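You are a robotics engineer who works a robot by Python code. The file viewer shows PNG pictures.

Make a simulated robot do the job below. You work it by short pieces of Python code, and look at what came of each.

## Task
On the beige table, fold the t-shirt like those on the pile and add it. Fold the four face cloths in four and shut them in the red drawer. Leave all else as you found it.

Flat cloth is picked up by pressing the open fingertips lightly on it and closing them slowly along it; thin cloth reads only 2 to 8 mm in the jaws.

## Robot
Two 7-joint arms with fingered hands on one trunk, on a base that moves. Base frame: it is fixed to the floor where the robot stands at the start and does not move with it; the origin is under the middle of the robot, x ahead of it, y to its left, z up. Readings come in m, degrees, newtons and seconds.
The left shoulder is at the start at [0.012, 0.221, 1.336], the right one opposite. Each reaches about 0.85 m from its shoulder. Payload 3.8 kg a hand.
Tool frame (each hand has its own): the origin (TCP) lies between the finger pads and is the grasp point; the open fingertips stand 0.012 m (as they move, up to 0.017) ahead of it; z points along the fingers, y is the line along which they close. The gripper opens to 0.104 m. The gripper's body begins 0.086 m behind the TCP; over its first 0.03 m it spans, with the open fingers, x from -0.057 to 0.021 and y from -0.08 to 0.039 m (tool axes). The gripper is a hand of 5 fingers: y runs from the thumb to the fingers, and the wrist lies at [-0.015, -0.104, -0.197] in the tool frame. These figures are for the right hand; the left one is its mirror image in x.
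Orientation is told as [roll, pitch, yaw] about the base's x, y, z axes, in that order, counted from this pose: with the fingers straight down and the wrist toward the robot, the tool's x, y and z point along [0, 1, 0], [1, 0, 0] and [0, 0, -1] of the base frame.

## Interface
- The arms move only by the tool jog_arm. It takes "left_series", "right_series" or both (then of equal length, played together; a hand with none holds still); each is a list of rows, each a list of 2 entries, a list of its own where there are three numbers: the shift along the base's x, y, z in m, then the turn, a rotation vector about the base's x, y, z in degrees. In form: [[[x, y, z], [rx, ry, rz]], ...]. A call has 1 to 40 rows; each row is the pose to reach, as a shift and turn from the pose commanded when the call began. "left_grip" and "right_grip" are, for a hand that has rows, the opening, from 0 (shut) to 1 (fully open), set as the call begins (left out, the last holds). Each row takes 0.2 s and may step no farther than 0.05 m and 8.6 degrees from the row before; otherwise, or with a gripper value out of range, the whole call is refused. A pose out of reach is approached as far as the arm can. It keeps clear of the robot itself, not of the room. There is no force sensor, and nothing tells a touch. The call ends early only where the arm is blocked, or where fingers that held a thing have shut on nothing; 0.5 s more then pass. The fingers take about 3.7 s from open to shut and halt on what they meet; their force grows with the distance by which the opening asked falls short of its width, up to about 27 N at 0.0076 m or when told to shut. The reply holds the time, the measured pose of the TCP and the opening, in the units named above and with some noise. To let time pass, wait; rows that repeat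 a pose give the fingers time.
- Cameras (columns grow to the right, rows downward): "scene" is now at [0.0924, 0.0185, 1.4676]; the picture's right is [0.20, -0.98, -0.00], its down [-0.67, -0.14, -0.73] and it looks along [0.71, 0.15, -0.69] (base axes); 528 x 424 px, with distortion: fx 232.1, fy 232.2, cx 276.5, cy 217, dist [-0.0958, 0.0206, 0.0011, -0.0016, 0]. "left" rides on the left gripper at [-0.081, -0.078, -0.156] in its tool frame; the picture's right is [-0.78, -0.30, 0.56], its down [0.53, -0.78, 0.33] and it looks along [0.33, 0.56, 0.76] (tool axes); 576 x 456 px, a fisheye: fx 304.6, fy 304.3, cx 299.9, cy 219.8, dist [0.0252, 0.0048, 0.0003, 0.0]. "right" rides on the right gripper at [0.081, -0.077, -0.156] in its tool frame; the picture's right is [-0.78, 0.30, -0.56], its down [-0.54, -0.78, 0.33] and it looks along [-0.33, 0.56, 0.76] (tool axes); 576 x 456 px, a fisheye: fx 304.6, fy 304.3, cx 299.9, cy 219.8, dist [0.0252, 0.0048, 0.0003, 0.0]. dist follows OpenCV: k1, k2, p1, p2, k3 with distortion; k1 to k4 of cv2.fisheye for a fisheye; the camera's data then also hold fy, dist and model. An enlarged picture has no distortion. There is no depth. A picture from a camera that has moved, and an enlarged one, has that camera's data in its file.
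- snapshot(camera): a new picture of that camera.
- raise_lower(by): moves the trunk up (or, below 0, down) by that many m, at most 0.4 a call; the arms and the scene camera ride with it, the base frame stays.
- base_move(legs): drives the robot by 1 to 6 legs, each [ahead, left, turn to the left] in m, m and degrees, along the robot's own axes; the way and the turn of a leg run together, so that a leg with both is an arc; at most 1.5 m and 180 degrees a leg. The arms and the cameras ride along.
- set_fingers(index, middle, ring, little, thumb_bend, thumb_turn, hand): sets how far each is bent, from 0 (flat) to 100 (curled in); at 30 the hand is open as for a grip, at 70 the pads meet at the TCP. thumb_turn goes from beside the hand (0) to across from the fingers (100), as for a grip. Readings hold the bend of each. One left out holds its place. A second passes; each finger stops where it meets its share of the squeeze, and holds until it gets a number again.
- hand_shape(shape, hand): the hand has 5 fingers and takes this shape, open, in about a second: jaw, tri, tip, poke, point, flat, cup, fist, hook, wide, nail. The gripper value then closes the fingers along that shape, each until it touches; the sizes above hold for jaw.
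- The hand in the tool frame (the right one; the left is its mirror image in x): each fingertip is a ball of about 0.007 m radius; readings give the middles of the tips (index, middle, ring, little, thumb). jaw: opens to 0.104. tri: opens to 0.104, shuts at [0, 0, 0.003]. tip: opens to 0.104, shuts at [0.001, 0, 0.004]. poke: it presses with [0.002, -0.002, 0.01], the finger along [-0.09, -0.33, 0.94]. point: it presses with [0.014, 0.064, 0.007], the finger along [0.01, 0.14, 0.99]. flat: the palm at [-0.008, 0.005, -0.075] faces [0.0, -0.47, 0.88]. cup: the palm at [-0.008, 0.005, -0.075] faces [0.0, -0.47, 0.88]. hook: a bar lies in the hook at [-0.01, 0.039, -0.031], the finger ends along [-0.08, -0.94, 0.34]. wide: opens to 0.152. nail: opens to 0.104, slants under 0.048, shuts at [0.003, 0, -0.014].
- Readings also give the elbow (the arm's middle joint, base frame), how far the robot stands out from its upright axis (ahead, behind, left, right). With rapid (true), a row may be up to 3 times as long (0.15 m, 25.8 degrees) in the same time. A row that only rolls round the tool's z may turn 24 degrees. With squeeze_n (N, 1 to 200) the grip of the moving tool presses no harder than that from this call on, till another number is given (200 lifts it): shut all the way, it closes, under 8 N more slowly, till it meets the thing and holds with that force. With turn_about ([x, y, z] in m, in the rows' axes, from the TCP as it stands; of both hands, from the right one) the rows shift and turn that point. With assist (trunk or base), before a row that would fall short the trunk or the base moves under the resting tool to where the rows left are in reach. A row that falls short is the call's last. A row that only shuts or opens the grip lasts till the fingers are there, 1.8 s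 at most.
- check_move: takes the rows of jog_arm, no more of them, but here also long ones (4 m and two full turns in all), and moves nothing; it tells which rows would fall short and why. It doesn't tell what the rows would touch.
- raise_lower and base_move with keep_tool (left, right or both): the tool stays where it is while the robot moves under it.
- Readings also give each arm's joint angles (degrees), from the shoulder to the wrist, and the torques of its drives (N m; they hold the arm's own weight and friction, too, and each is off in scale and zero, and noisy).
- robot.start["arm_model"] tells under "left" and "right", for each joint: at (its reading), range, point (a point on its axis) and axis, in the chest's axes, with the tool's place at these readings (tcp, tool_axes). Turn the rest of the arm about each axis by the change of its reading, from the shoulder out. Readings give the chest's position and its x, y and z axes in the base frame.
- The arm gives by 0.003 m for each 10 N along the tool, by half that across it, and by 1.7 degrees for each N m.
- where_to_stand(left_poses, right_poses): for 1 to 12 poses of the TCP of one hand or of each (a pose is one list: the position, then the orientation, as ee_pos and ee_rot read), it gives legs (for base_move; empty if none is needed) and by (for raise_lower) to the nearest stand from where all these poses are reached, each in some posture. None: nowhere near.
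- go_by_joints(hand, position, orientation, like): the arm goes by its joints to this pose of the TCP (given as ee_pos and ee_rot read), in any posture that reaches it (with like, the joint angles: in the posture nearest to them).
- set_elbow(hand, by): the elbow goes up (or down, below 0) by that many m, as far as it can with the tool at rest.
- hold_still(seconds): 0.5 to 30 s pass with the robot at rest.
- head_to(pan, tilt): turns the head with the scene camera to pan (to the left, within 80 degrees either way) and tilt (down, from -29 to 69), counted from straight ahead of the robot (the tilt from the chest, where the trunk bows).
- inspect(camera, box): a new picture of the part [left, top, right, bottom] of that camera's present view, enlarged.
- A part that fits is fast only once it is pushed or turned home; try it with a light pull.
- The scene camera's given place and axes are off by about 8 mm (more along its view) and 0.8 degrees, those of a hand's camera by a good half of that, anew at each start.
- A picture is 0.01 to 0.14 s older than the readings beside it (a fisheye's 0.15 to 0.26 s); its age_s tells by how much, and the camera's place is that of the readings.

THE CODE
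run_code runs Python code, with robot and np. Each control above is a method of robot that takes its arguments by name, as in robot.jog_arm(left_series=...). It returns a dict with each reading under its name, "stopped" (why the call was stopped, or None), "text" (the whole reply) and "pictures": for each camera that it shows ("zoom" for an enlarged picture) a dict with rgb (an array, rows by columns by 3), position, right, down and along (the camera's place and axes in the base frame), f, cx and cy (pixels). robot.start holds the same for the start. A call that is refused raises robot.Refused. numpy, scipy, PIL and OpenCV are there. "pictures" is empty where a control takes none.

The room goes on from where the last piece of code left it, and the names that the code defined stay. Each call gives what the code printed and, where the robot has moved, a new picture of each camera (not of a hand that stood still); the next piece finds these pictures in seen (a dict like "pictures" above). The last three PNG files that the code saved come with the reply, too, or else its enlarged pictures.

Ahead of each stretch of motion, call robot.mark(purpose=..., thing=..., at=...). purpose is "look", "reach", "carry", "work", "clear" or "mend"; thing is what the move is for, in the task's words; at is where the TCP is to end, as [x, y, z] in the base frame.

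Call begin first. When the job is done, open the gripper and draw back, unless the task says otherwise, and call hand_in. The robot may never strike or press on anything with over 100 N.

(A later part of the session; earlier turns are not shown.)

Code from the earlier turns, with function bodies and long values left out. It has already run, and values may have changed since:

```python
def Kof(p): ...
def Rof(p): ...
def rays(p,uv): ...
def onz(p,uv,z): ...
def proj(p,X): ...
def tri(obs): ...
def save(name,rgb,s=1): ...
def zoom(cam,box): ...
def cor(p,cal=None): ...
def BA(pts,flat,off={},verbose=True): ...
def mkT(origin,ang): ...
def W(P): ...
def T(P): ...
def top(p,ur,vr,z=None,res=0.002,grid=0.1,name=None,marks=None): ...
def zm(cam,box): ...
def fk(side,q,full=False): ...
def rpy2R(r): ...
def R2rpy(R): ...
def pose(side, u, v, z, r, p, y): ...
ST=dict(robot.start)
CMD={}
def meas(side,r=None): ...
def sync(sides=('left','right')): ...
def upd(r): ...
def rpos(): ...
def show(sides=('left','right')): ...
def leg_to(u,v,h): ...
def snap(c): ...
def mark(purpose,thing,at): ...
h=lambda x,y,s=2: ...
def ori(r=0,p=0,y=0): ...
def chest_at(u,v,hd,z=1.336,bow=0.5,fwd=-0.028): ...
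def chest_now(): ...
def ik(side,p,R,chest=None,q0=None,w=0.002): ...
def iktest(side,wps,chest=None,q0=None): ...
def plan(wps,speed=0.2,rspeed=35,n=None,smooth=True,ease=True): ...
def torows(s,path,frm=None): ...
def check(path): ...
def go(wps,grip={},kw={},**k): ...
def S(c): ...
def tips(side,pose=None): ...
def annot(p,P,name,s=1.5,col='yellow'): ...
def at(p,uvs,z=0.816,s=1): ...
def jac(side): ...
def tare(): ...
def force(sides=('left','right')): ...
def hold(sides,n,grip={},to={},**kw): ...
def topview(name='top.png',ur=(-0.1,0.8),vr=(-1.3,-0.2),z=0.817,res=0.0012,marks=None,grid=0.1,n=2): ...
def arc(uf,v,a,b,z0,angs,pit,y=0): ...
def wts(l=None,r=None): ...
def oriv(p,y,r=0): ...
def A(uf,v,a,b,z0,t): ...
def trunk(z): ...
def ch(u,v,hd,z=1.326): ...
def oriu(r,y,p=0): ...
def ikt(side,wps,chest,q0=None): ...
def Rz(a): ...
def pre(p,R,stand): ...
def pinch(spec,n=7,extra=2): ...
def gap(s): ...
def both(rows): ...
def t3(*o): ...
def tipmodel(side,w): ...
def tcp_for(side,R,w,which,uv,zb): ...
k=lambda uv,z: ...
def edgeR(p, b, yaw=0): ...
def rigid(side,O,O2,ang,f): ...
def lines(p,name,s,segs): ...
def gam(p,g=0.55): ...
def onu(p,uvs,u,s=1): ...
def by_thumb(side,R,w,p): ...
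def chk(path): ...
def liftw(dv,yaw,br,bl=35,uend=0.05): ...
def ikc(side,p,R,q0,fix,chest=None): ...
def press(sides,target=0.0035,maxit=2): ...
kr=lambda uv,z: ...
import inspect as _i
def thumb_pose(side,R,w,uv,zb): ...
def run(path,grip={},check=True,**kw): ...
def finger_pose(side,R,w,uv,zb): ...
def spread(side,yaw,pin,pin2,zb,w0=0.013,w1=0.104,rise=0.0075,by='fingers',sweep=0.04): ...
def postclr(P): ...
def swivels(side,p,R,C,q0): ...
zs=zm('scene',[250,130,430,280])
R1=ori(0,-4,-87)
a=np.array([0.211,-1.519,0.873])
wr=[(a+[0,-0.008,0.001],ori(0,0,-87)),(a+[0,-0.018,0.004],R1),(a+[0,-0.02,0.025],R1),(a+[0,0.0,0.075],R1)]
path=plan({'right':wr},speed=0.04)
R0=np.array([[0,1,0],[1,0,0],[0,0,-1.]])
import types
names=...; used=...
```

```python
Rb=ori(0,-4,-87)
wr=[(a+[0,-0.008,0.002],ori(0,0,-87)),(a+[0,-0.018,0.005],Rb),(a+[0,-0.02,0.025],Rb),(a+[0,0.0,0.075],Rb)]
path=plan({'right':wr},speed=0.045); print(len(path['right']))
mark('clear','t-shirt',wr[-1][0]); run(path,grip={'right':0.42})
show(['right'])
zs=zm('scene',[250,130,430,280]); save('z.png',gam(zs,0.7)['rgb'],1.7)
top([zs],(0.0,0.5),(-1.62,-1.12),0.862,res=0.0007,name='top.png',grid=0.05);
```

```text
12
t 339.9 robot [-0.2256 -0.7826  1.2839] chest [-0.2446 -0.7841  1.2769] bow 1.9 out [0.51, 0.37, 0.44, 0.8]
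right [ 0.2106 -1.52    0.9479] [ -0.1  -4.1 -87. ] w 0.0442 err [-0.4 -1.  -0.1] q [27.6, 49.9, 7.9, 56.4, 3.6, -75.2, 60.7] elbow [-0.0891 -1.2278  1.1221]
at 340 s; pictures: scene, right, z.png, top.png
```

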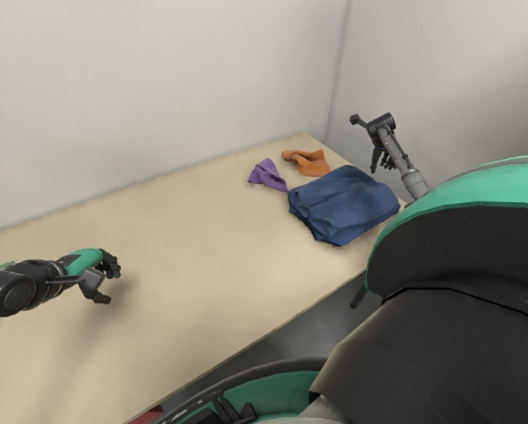

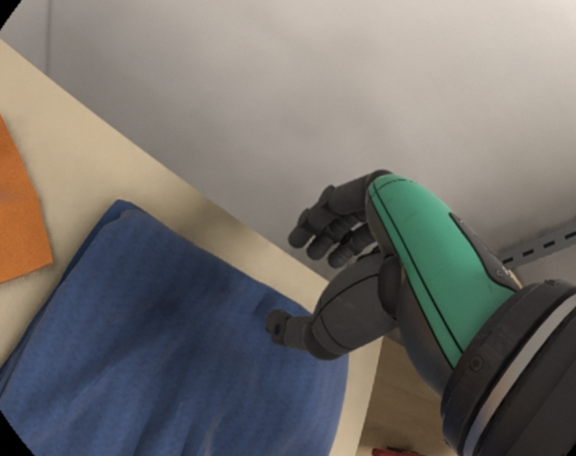

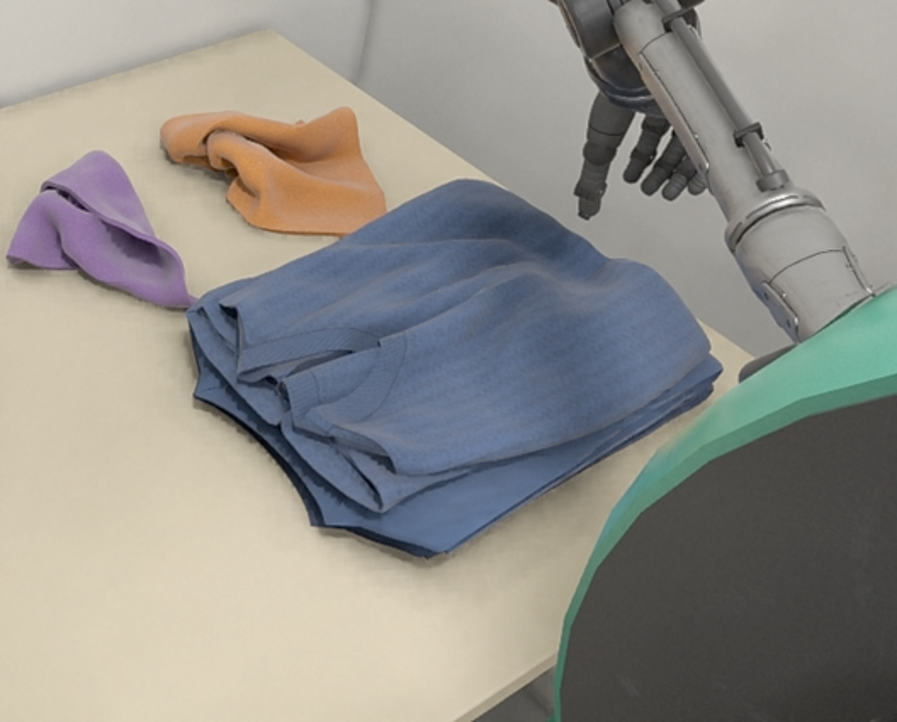

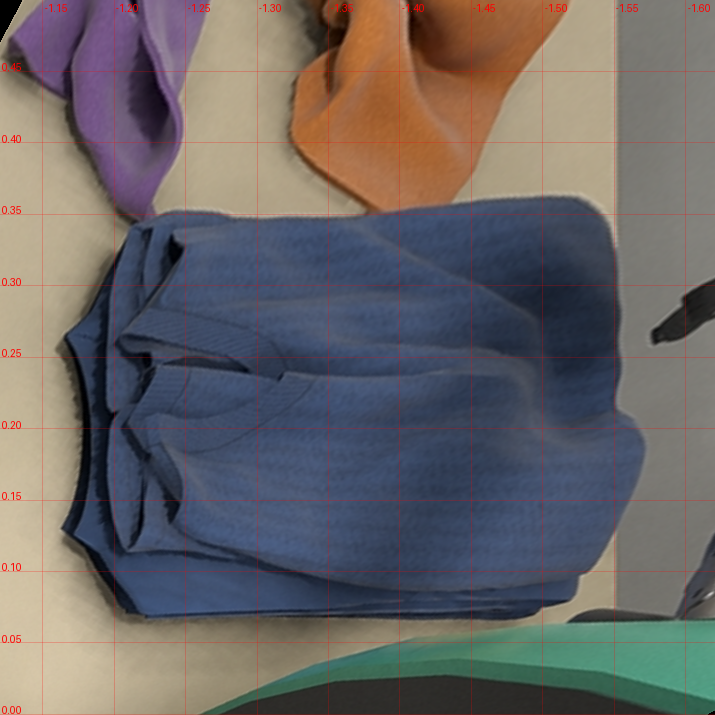

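```python
r=rpos()
RR=ori(0,0,-3)
g0=tcp_for('right',RR,0.056,[4],(0.199,-1.258),0.866)
mark('work','t-shirt',g0)
upd(robot.base_move(legs=[leg_to(r[0],-0.64,0)])); sync(); print(ST['stopped']); show(['right'])
wr=[((0.225,-1.31,0.945),ori(0,-1,-40)),(g0+[0,0,0.035],RR),(g0,RR)]
ikt('right',wr,chest_now())
go({'right':wr},grip={'right':0.54},speed=0.12,rspeed=40)
press(['right'],target=0.003,maxit=4)
show(['right']); print(tips('right'))
zs=zm('scene',[270,130,450,280]); save('z.png',gam(zs,0.7)['rgb'],1.5)
```

```text
None
t 342.0 robot [-0.2251 -0.6362 -0.2161] chest [-0.2442 -0.6379  1.2772] bow 1.9 out [0.51, 0.36, 0.44, 0.81]
right [ 0.1931 -1.3842  0.9473] [ -0.1  -4.1 -88.4] w 0.0442 err [0. 0. 0.] q [27.6, 49.9, 7.9, 56.4, 3.6, -75.2, 60.8] elbow [-0.0996 -1.0844  1.122 ]
  r [ 0.225 -1.31   0.945] err 0mm 0deg [ 10  51  18  72  35 -63  16] elb [-0.15 -1.09  1.11] wr [ 0.13 -1.25  1.14]
  r [ 0.235 -1.26   0.912] err 0mm 0deg [ 13  49  18  65  58 -63 -31] elb [-0.14 -1.08  1.1 ] wr [ 0.13 -1.27  1.11]
  r [ 0.235 -1.26   0.877] err 0mm 0deg [ 14  46  17  60  58 -60 -35] elb [-0.14 -1.08  1.09] wr [ 0.13 -1.27  1.07]
give {'right': np.float64(1.7)}
t 345.2 robot [-0.2252 -0.6365 -0.2161] chest [-0.2446 -0.6365  1.277 ] bow 1.9 out [0.53, 0.36, 0.44, 0.68]
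right [ 0.2347 -1.2594  0.8787] [ 0.   0.1 -2.8] w 0.0541 err [-0.2  0.4  1.7] q [13.0, 49.9, 12.4, 60.0, 63.0, -57.1, -33.4] elbow [-0.1427 -1.0859  1.1021]
[[ 0.2706 -1.256   0.8747]
 [ 0.2692 -1.2723  0.875 ]
 [ 0.2691 -1.2881  0.8786]
 [ 0.2702 -1.3044  0.8905]
 [ 0.1992 -1.2586  0.876 ]]
at 345 s; pictures: scene, right, left, z.png
```

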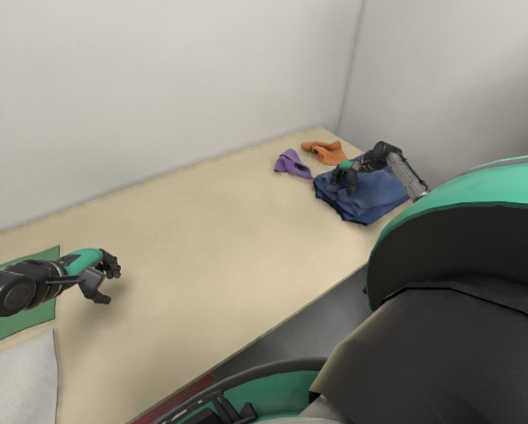

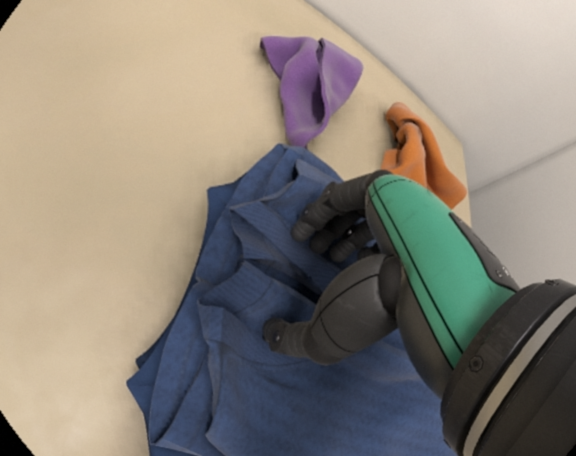

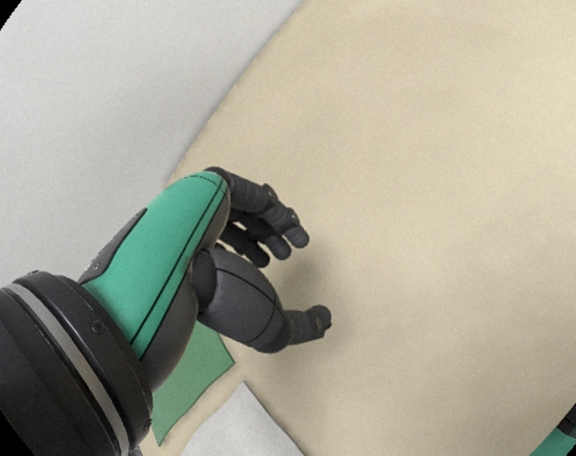

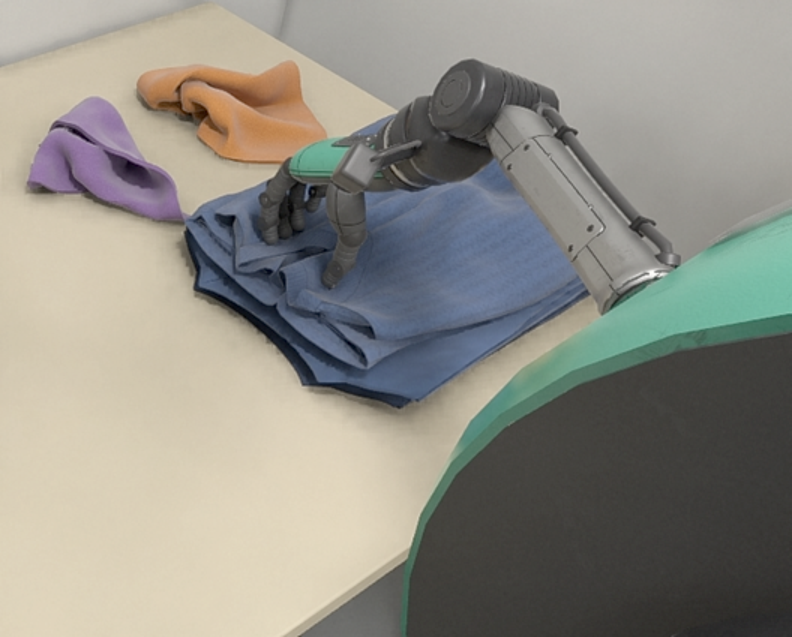

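```python
p0=CMD['right'][0].copy(); path={'right':[]}
for i in range(1,11):
    f=min(1,i/9); path['right'].append((np.array([p0[0]-0.017*f,p0[1]+0.002*f,0.874-0.005*f]),RR))
mark('work','t-shirt',path['right'][-1][0])
run(path,grip={'right':1.0}); show(['right'])
p0=CMD['right'][0].copy()
mark('clear','t-shirt',p0+[0.05,0.03,0.09])
go({'right':[(p0+[0,0,0.035],RR),(p0+[0.06,0.04,0.095],ori(0,0,-15))]},speed=0.12)
zs=zm('scene',[270,130,450,280]); save('z.png',gam(zs,0.7)['rgb'],1.5)
top([zs],(0.0,0.5),(-1.62,-1.12),0.862,res=0.0007,name='top.png',grid=0.05);
```

```text
t 347.6 robot [-0.2251 -0.6364 -0.2161] chest [-0.2445 -0.6362  1.277 ] bow 1.9 out [0.52, 0.36, 0.44, 0.68]
right [ 0.2205 -1.2569  0.8748] [-0.2 -0.7 -2.8] w 0.0957 err [2.5 1.  5.8] q [7.2, 49.6, 15.9, 64.0, 64.2, -56.1, -33.2] elbow [-0.1612 -1.0866  1.0968]
at 349 s; pictures: scene, right, z.png, top.png
```

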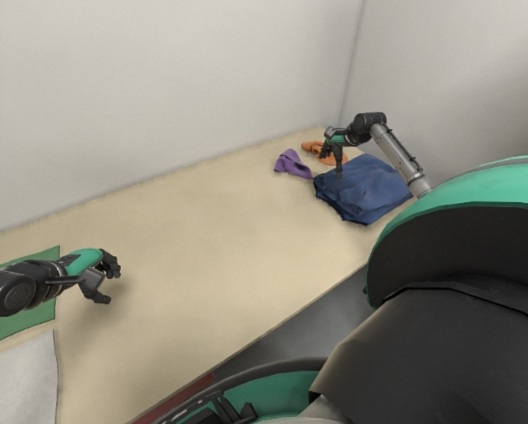

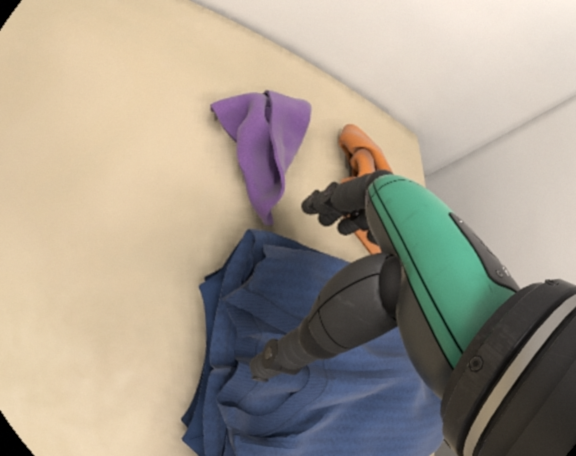

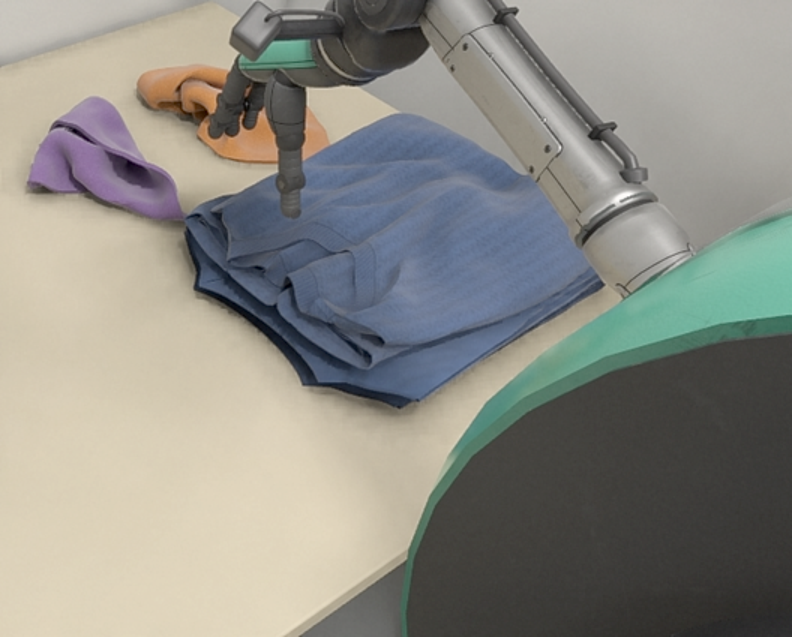

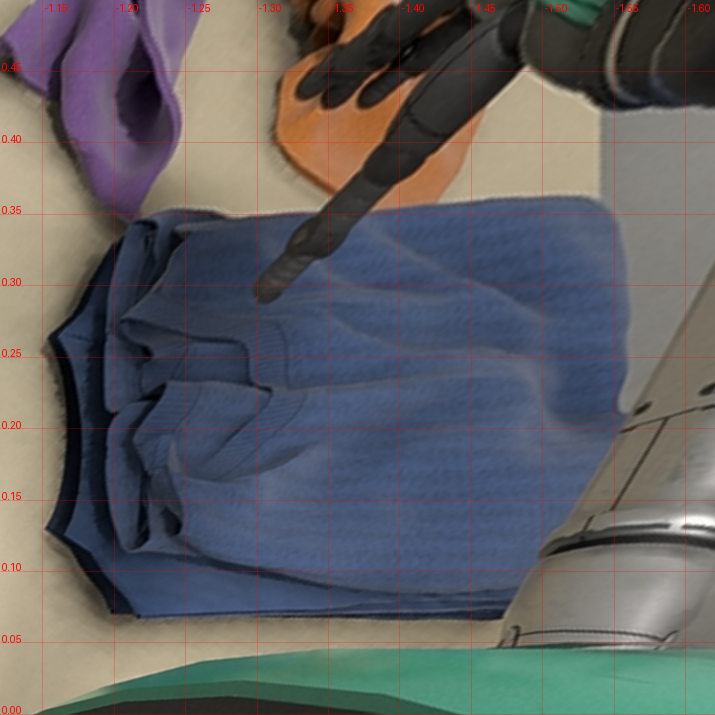

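```python
zR=zm('right',[170,220,410,456]); save('right.png',gam(zR,0.7)['rgb'],1.6)
zs=zm('scene',[305,165,395,235]); save('z.png',gam(zs,0.7)['rgb'],1.9)
pR=snap('right'); top([pR,zR],(0.05,0.4),(-1.45,-1.15),0.872,res=0.0005,name='top.png',grid=0.05);
```

```text
at 349 s; pictures: right.png, z.png, top.png
```

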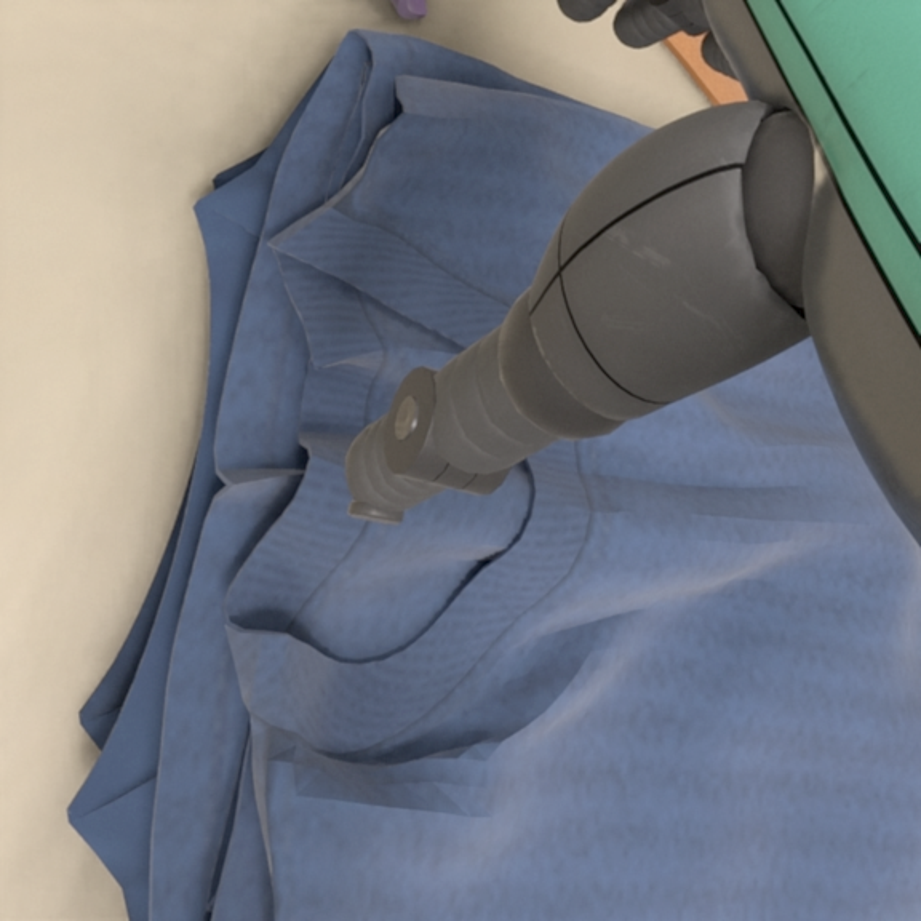

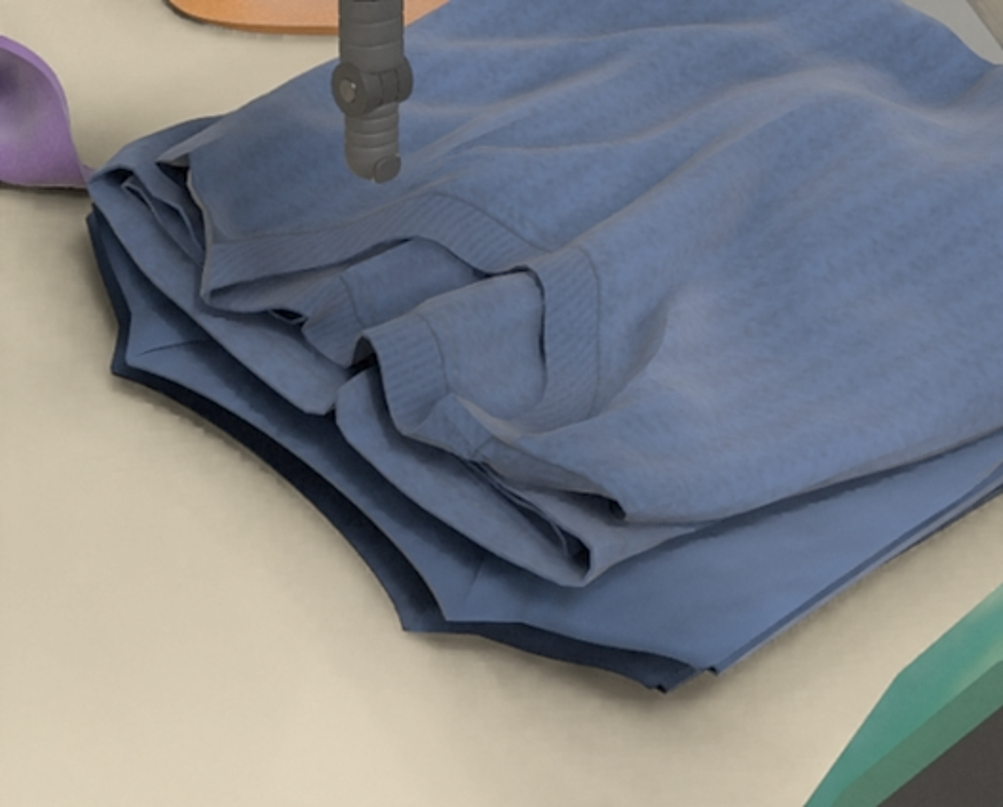

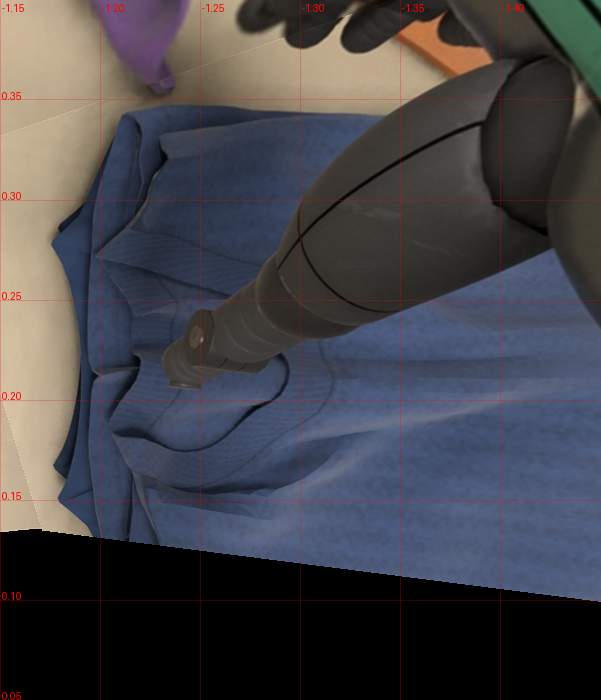

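```python
RR=ori(0,-20,-8)
g0=finger_pose('right',RR,0.045,(0.152,-1.262),0.867); print(g0,g0+tipmodel('right',0.045)@RR.T)
wr=[((0.19,-1.245,0.94),ori(0,-10,-12)),(g0+[-0.004,0,0.03],RR),(g0,RR)]
ikt('right',wr,chest_now())
mark('work','t-shirt',g0)
path=plan({'right':wr},speed=0.1); print(len(path['right']))
run(path,grip={'right':0.43})
show(['right']); print(tips('right'))
zs=zm('scene',[305,165,405,245]); save('z.png',gam(zs,0.7)['rgb'],1.5)
```

```text
[ 0.1235 -1.2555  0.8677] [[ 0.1532 -1.2536  0.874 ]
 [ 0.1508 -1.2704  0.874 ]
 [ 0.1481 -1.2867  0.8781]
 [ 0.1425 -1.3016  0.8907]
 [ 0.0962 -1.2516  0.8544]]
  r [ 0.19  -1.245  0.94 ] err 0mm 0deg [-10  41  37  90  54 -57 -18] elb [-0.23 -1.06  1.07] wr [ 0.05 -1.23  1.12]
  r [ 0.12  -1.255  0.898] err 0mm 0deg [-19  27  50  91  71 -51 -47] elb [-0.28 -1.01  1.04] wr [-0.05 -1.25  1.05]
  r [ 0.124 -1.255  0.868] err 0mm 0deg [-17  26  48  86  72 -49 -51] elb [-0.27 -1.01  1.03] wr [-0.04 -1.25  1.02]
12
t 352.3 robot [-0.2253 -0.6364 -0.2161] chest [-0.2462 -0.635   1.2769] bow 1.8 out [0.51, 0.36, 0.44, 0.68]
right [ 0.1224 -1.2548  0.8753] [  0.  -19.9  -8.1] w 0.0437 err [-1.2  0.7  7.6] q [-23.0, 31.7, 44.1, 86.8, 77.9, -43.3, -47.7] elbow [-0.287  -1.0288  1.0509]
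[[ 0.1517 -1.2531  0.8812]
 [ 0.1496 -1.2699  0.8805]
 [ 0.1458 -1.2858  0.8854]
 [ 0.1422 -1.3006  0.8977]
 [ 0.0976 -1.2513  0.8644]]
at 352 s; pictures: scene, right, z.png
```

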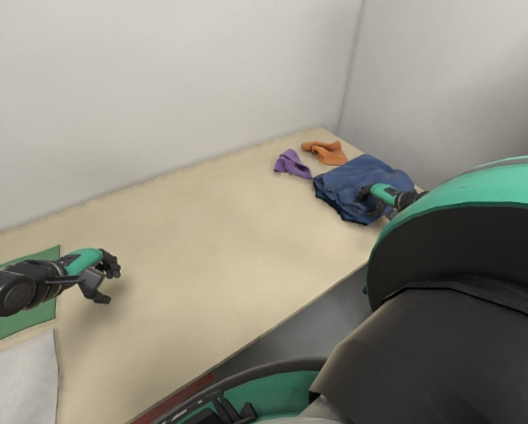

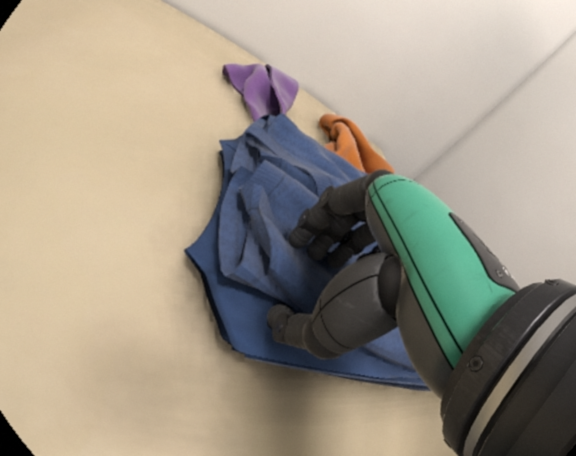

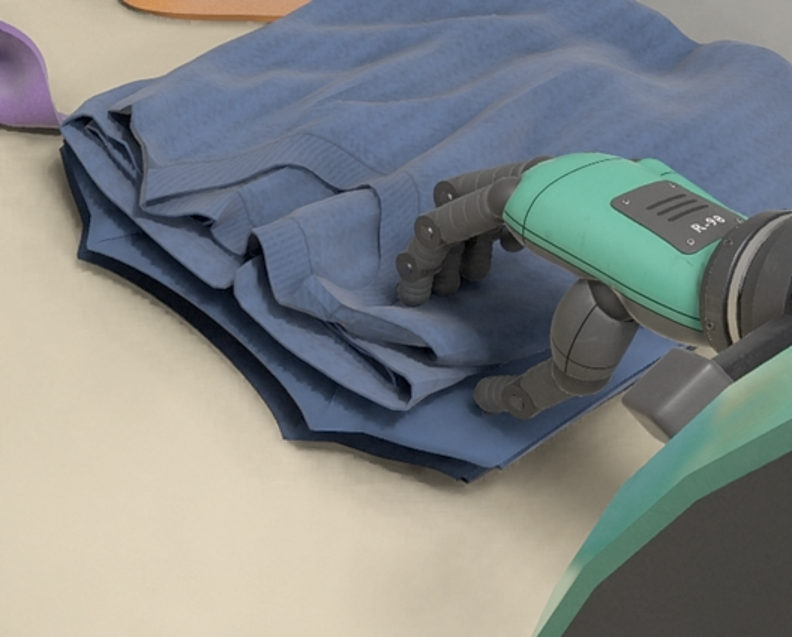

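```python
path={'right':[]}
for w,an in [(0.044,-13),(0.04,-11),(0.034,-12),(0.028,-13.5),(0.022,-16),(0.017,-18),(0.012,-20),(0.012,-20),(0.012,-20),(0.012,-20)]:
    R=ori(0,an,-8); path['right'].append((finger_pose('right',R,w,(0.150,-1.262),0.8665),R))
mark('work','t-shirt',path['right'][-1][0])
run(path,grip={'right':0})
show(['right']); print(tips('right'),gap('right'))
zs=zm('scene',[305,165,405,245]); save('z.png',gam(zs,0.7)['rgb'],1.5)
```

```text
t 354.8 robot [-0.2252 -0.6364 -0.2161] chest [-0.245  -0.636   1.2767] bow 1.9 out [0.51, 0.36, 0.44, 0.68]
right [ 0.1366 -1.2573  0.8767] [ -0.3 -20.   -7.8] w 0.0 err [-0.3  0.3  3.9] q [-21.1, 33.1, 42.5, 85.4, 77.0, -42.8, -47.0] elbow [-0.2773 -1.0347  1.0518]
[[ 0.1435 -1.2528  0.8734]
 [ 0.1411 -1.2679  0.8742]
 [ 0.134  -1.285   0.8769]
 [ 0.1285 -1.299   0.8885]
 [ 0.1286 -1.256   0.8689]] [15.  14.9 11.4]
at 355 s; pictures: scene, right, z.png
```

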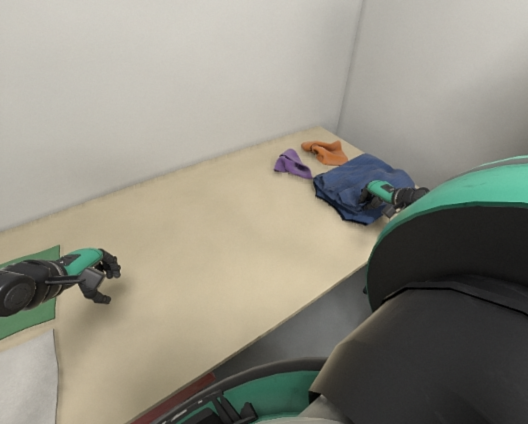

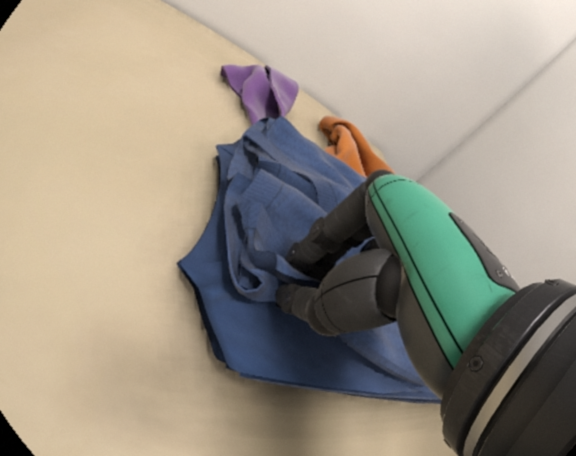

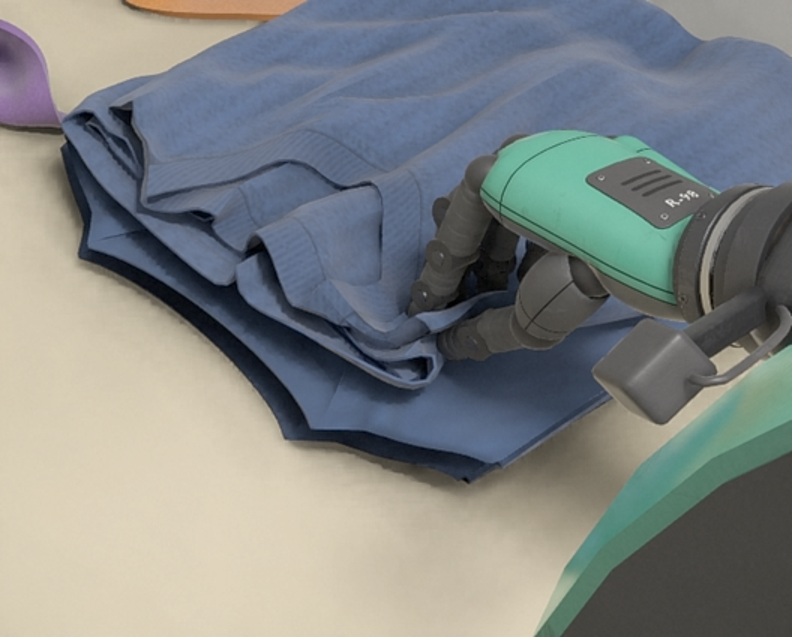

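```python
RR=CMD['right'][1]
wr=[((0.125,-1.256,0.889),RR),((0.092,-1.252,0.884),RR)]
mark('work','t-shirt',wr[-1][0])
go({'right':wr},speed=0.06)
show(['right']); print(gap('right'))
zs=zm('scene',[305,165,405,245]); save('z.png',gam(zs,0.7)['rgb'],1.5)
```

```text
t 356.4 robot [-0.2252 -0.6364 -0.2161] chest [-0.2441 -0.6374  1.2766] bow 1.9 out [0.51, 0.36, 0.44, 0.67]
right [ 0.0918 -1.252   0.8845] [ -0.1 -19.8  -7.8] w 0.0 err [-0.2  0.   0.5] q [-28.5, 28.7, 48.8, 92.3, 79.5, -45.3, -48.5] elbow [-0.3126 -1.0176  1.0541]
[14.5 16.1 11.4]
at 356 s; pictures: scene, right, z.png
```

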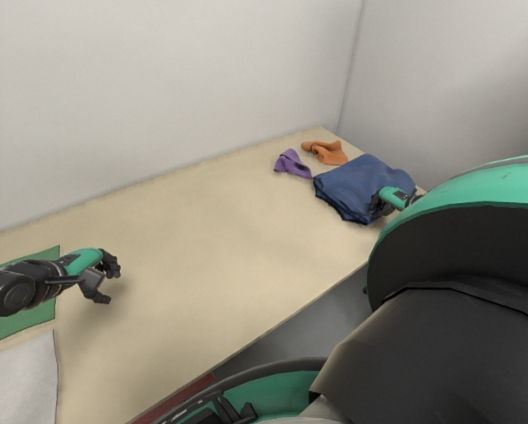

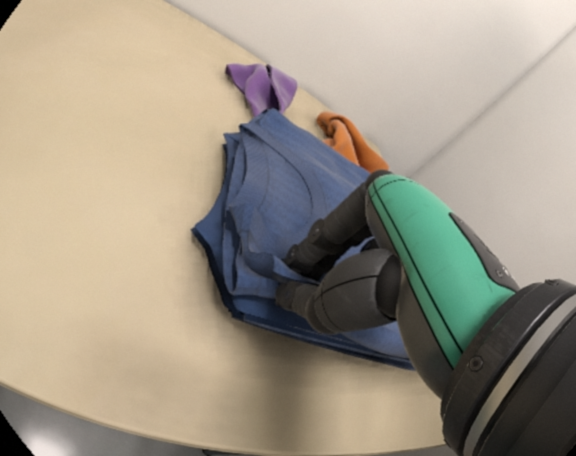

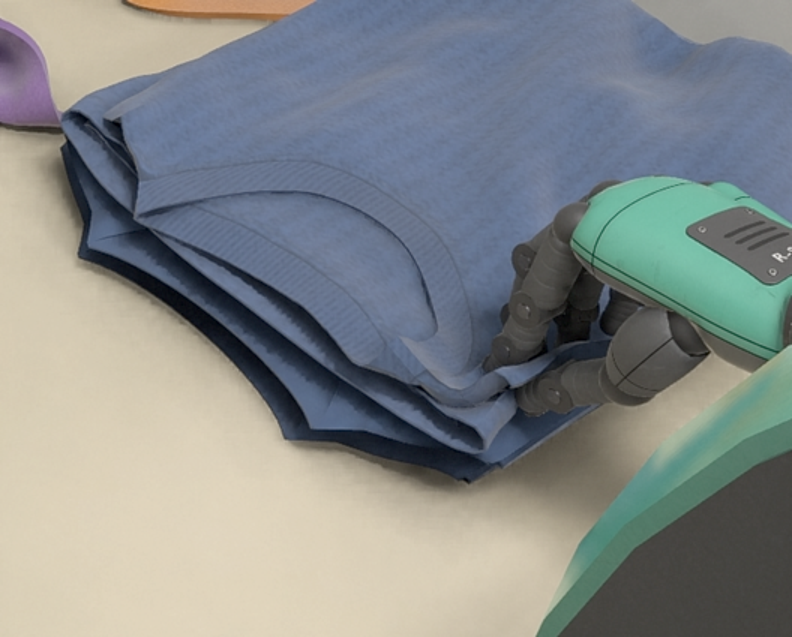

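```python
p0=CMD['right'][0].copy(); RR=CMD['right'][1]
path=plan({'right':[(p0+[-0.004,0,-0.002],RR),(p0+[-0.014,0.002,-0.001],RR),(p0+[-0.02,0.003,0.012],RR),(p0+[-0.012,0.004,0.05],ori(0,-15,-8))]},speed=0.035)
mark('clear','t-shirt',path['right'][-1][0]); run(path,grip={'right':0.35})
mark('reach','purple face cloth',(0.33,-1.14,0.97))
go({'right':[((0.19,-1.20,0.975),ori(0,-10,-14)),((0.32,-1.12,0.975),ori(0,-5,-25))]},speed=0.2)
show()
zs=zm('scene',[270,130,450,280]); save('z.png',gam(zs,0.7)['rgb'],1.5)
top([zs],(0.0,0.5),(-1.62,-1.12),0.868,res=0.0007,name='top.png',grid=0.05);
```

```text
t 361.1 robot [-0.2252 -0.6364 -0.2161] chest [-0.2439 -0.6371  1.2769] bow 1.9 out [0.6, 0.36, 0.44, 0.55]
left [ 0.2134 -0.5295  0.9601] [  0.    0.2 -25.3] w 0.0405 err [ 0.   0.4 -0.2] q [18.1, 32.4, -28.8, 121.9, 28.9, -80.1, 17.3] elbow [-0.1069 -0.2718  1.0388]
right [ 0.3204 -1.1199  0.976 ] [ -0.2  -4.9 -24.9] w 0.037 err [0.4 0.1 1. ] q [19.6, 47.8, -3.6, 90.3, 29.0, -67.9, 28.6] elbow [-0.118  -1.0734  1.0969]
at 361 s; pictures: scene, right, z.png, top.png
```

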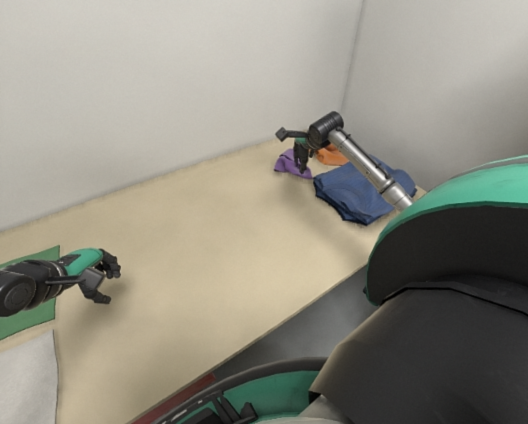

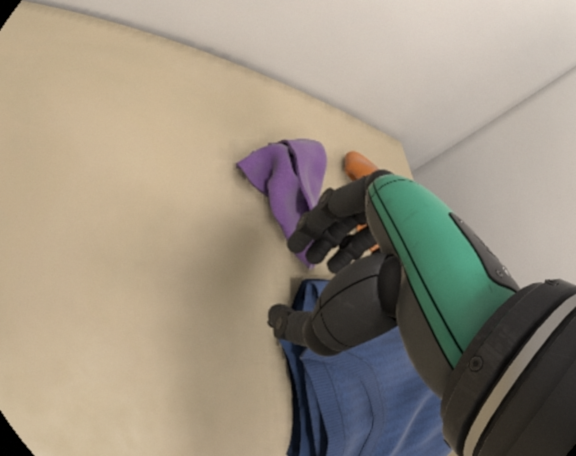

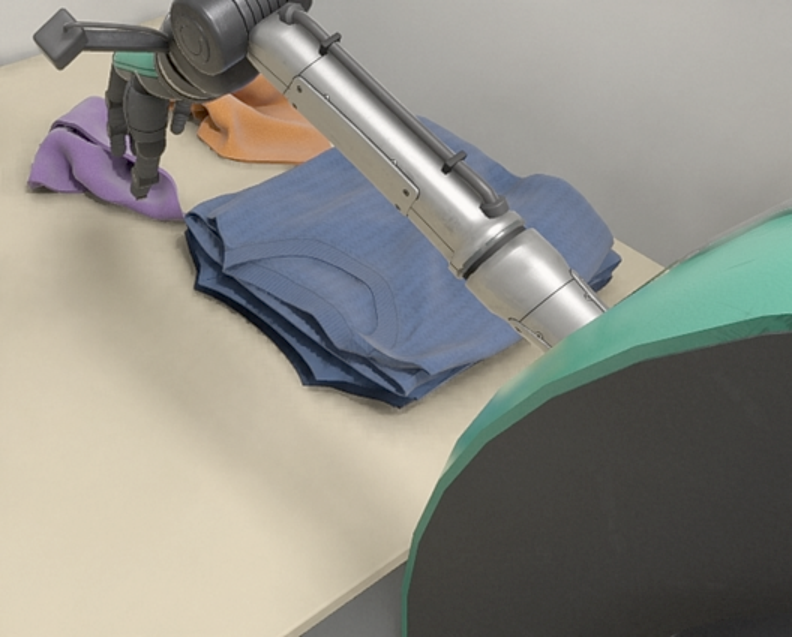

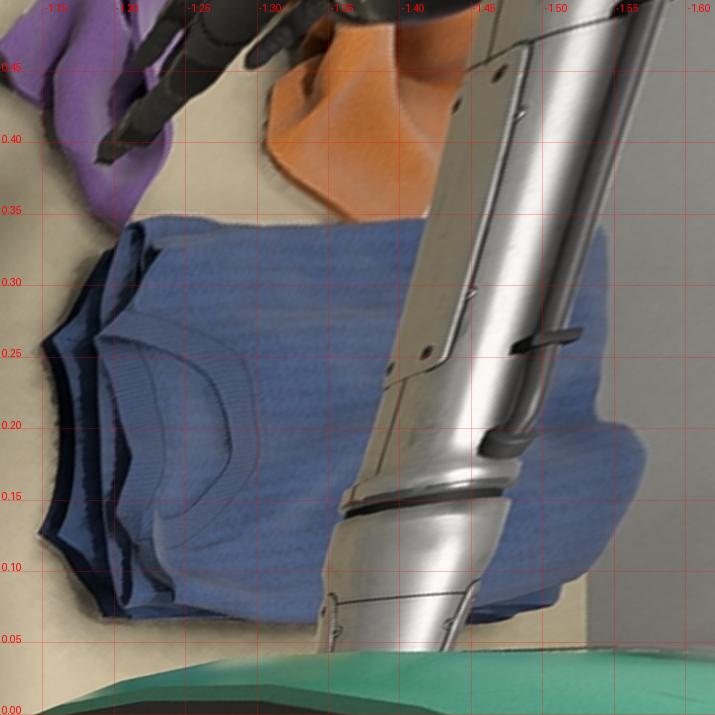

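```python
zR=zm('right',[215,125,365,285]); save('right.png',gam(zR,0.8)['rgb'],1.7)
zs=zm('scene',[268,140,328,190]); save('z.png',gam(zs,0.8)['rgb'],1.7)
top([zR],(0.33,0.7),(-1.4,-1.1),0.83,res=0.0005,name='top.png',grid=0.05);
```

```text
at 361 s; pictures: right.png, z.png, top.png
```

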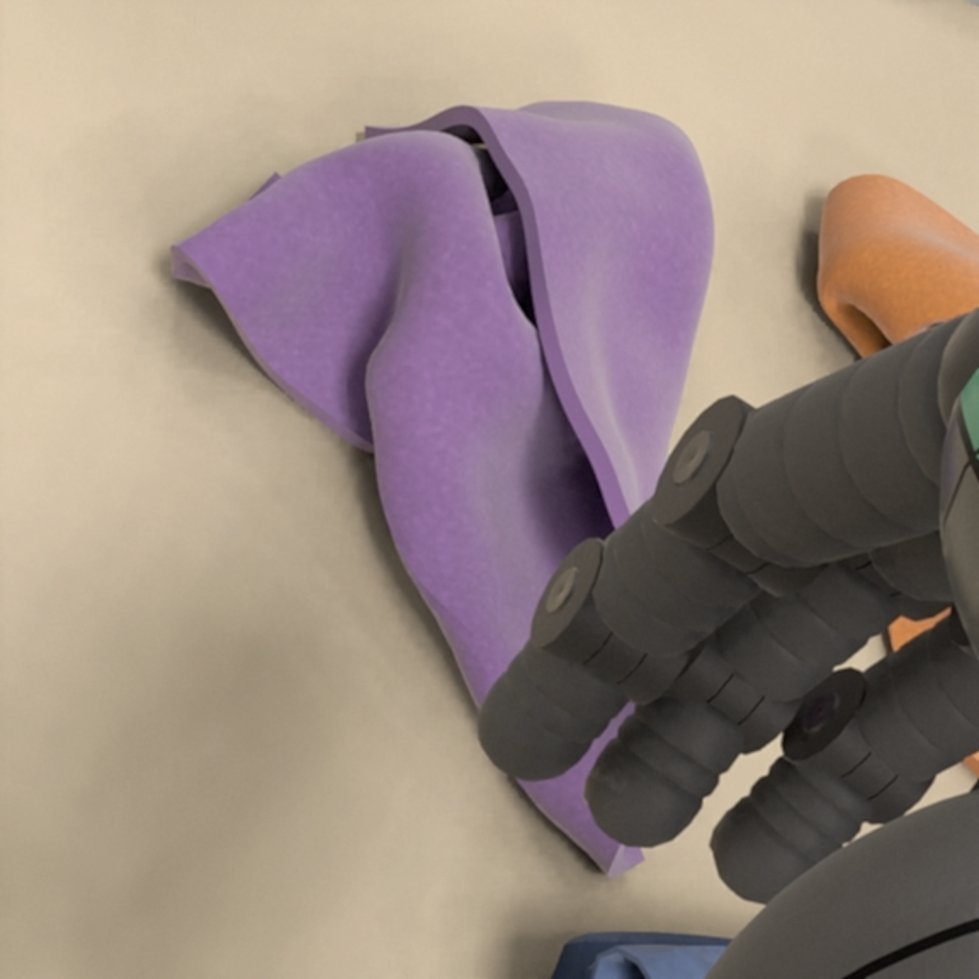

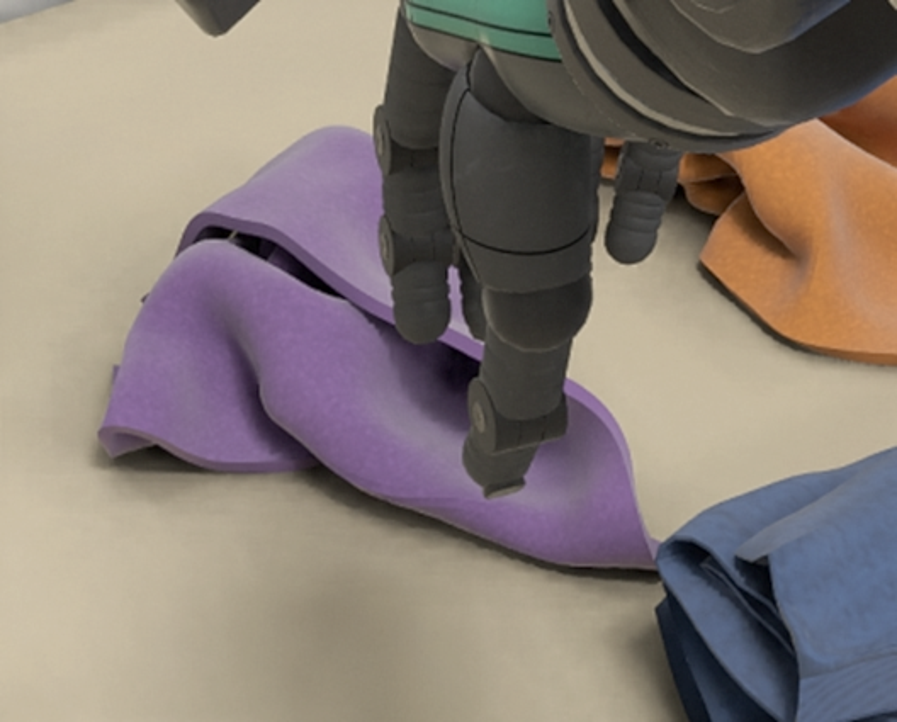

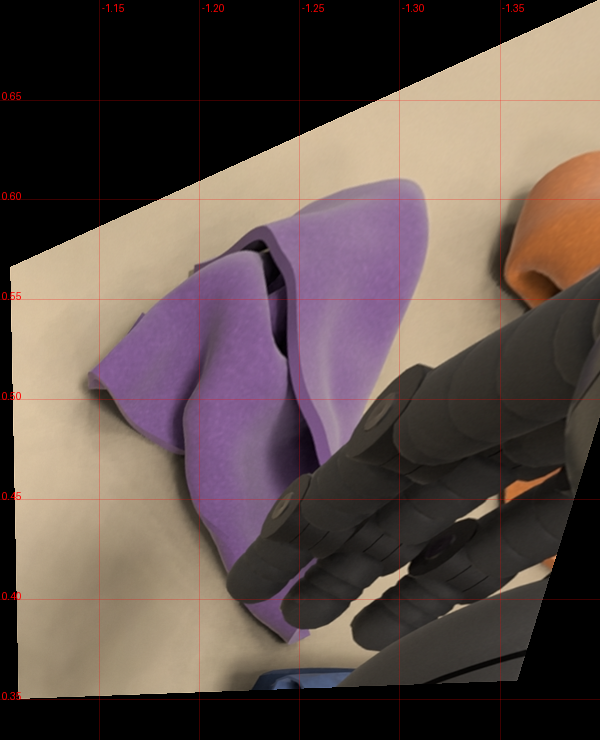

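```python
print(t3((zR,615,870,1.7),(zs,660,558,1.7)), t3((zR,178,262,1.7),(zs,105,440,1.7)))
stand=(-0.205,-0.80,0)
RR=ori(0,0,-60)
g0=np.array([0.408,-1.240,0.828])
b=pre(g0+[0,0,0.10],RR,stand)
mark('reach','purple face cloth',g0)
go({'right':[b]},grip={'right':0.5},speed=0.15,rspeed=40)
show(['right'])
upd(robot.base_move(legs=[leg_to(*stand)])); sync(); print(ST['stopped']); show(['right'])
pR=snap('right'); zR=zm('right',[200,130,420,350]); t=g0+tipmodel('right',0.052)@RR.T; t[:,2]=0.816
annot(gam(zR,0.8),t[[0,1,2,4]],'right.png',1.5)
zs=zm('scene',[230,140,320,210]); annot(gam(zs,0.8),t[[0,1,2,4]],'z.png',1.6)
```

```text
(array([ 0.3834, -1.2549,  0.8196]), [0.0003, 0.0003]) (array([ 0.5177, -1.1511,  0.8194]), [0.0009, 0.0009])
t 362.7 robot [-0.2252 -0.6364 -0.2161] chest [-0.2441 -0.6373  1.2769] bow 1.9 out [0.66, 0.36, 0.44, 0.51]
right [ 0.3866 -1.0782  0.9285] [  0.1   0.1 -60.3] w 0.0506 err [0.4 0.5 0.5] q [44.2, 26.5, -16.7, 61.0, -0.9, -80.5, 60.8] elbow [-0.0058 -0.9823  1.099 ]
None
t 364.8 robot [-0.2001 -0.8044  0.2839] chest [-0.223 -0.802  1.277] bow 1.9 out [0.66, 0.35, 0.44, 0.51]
right [ 0.4097 -1.2403  0.9284] [  0.1   0.  -59.9] w 0.0506 err [0. 0. 0.] q [44.0, 26.6, -16.7, 61.2, -0.9, -80.5, 60.7] elbow [ 0.0159 -1.1468  1.0979]
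at 365 s; pictures: scene, right, left, right.png, z.png
```

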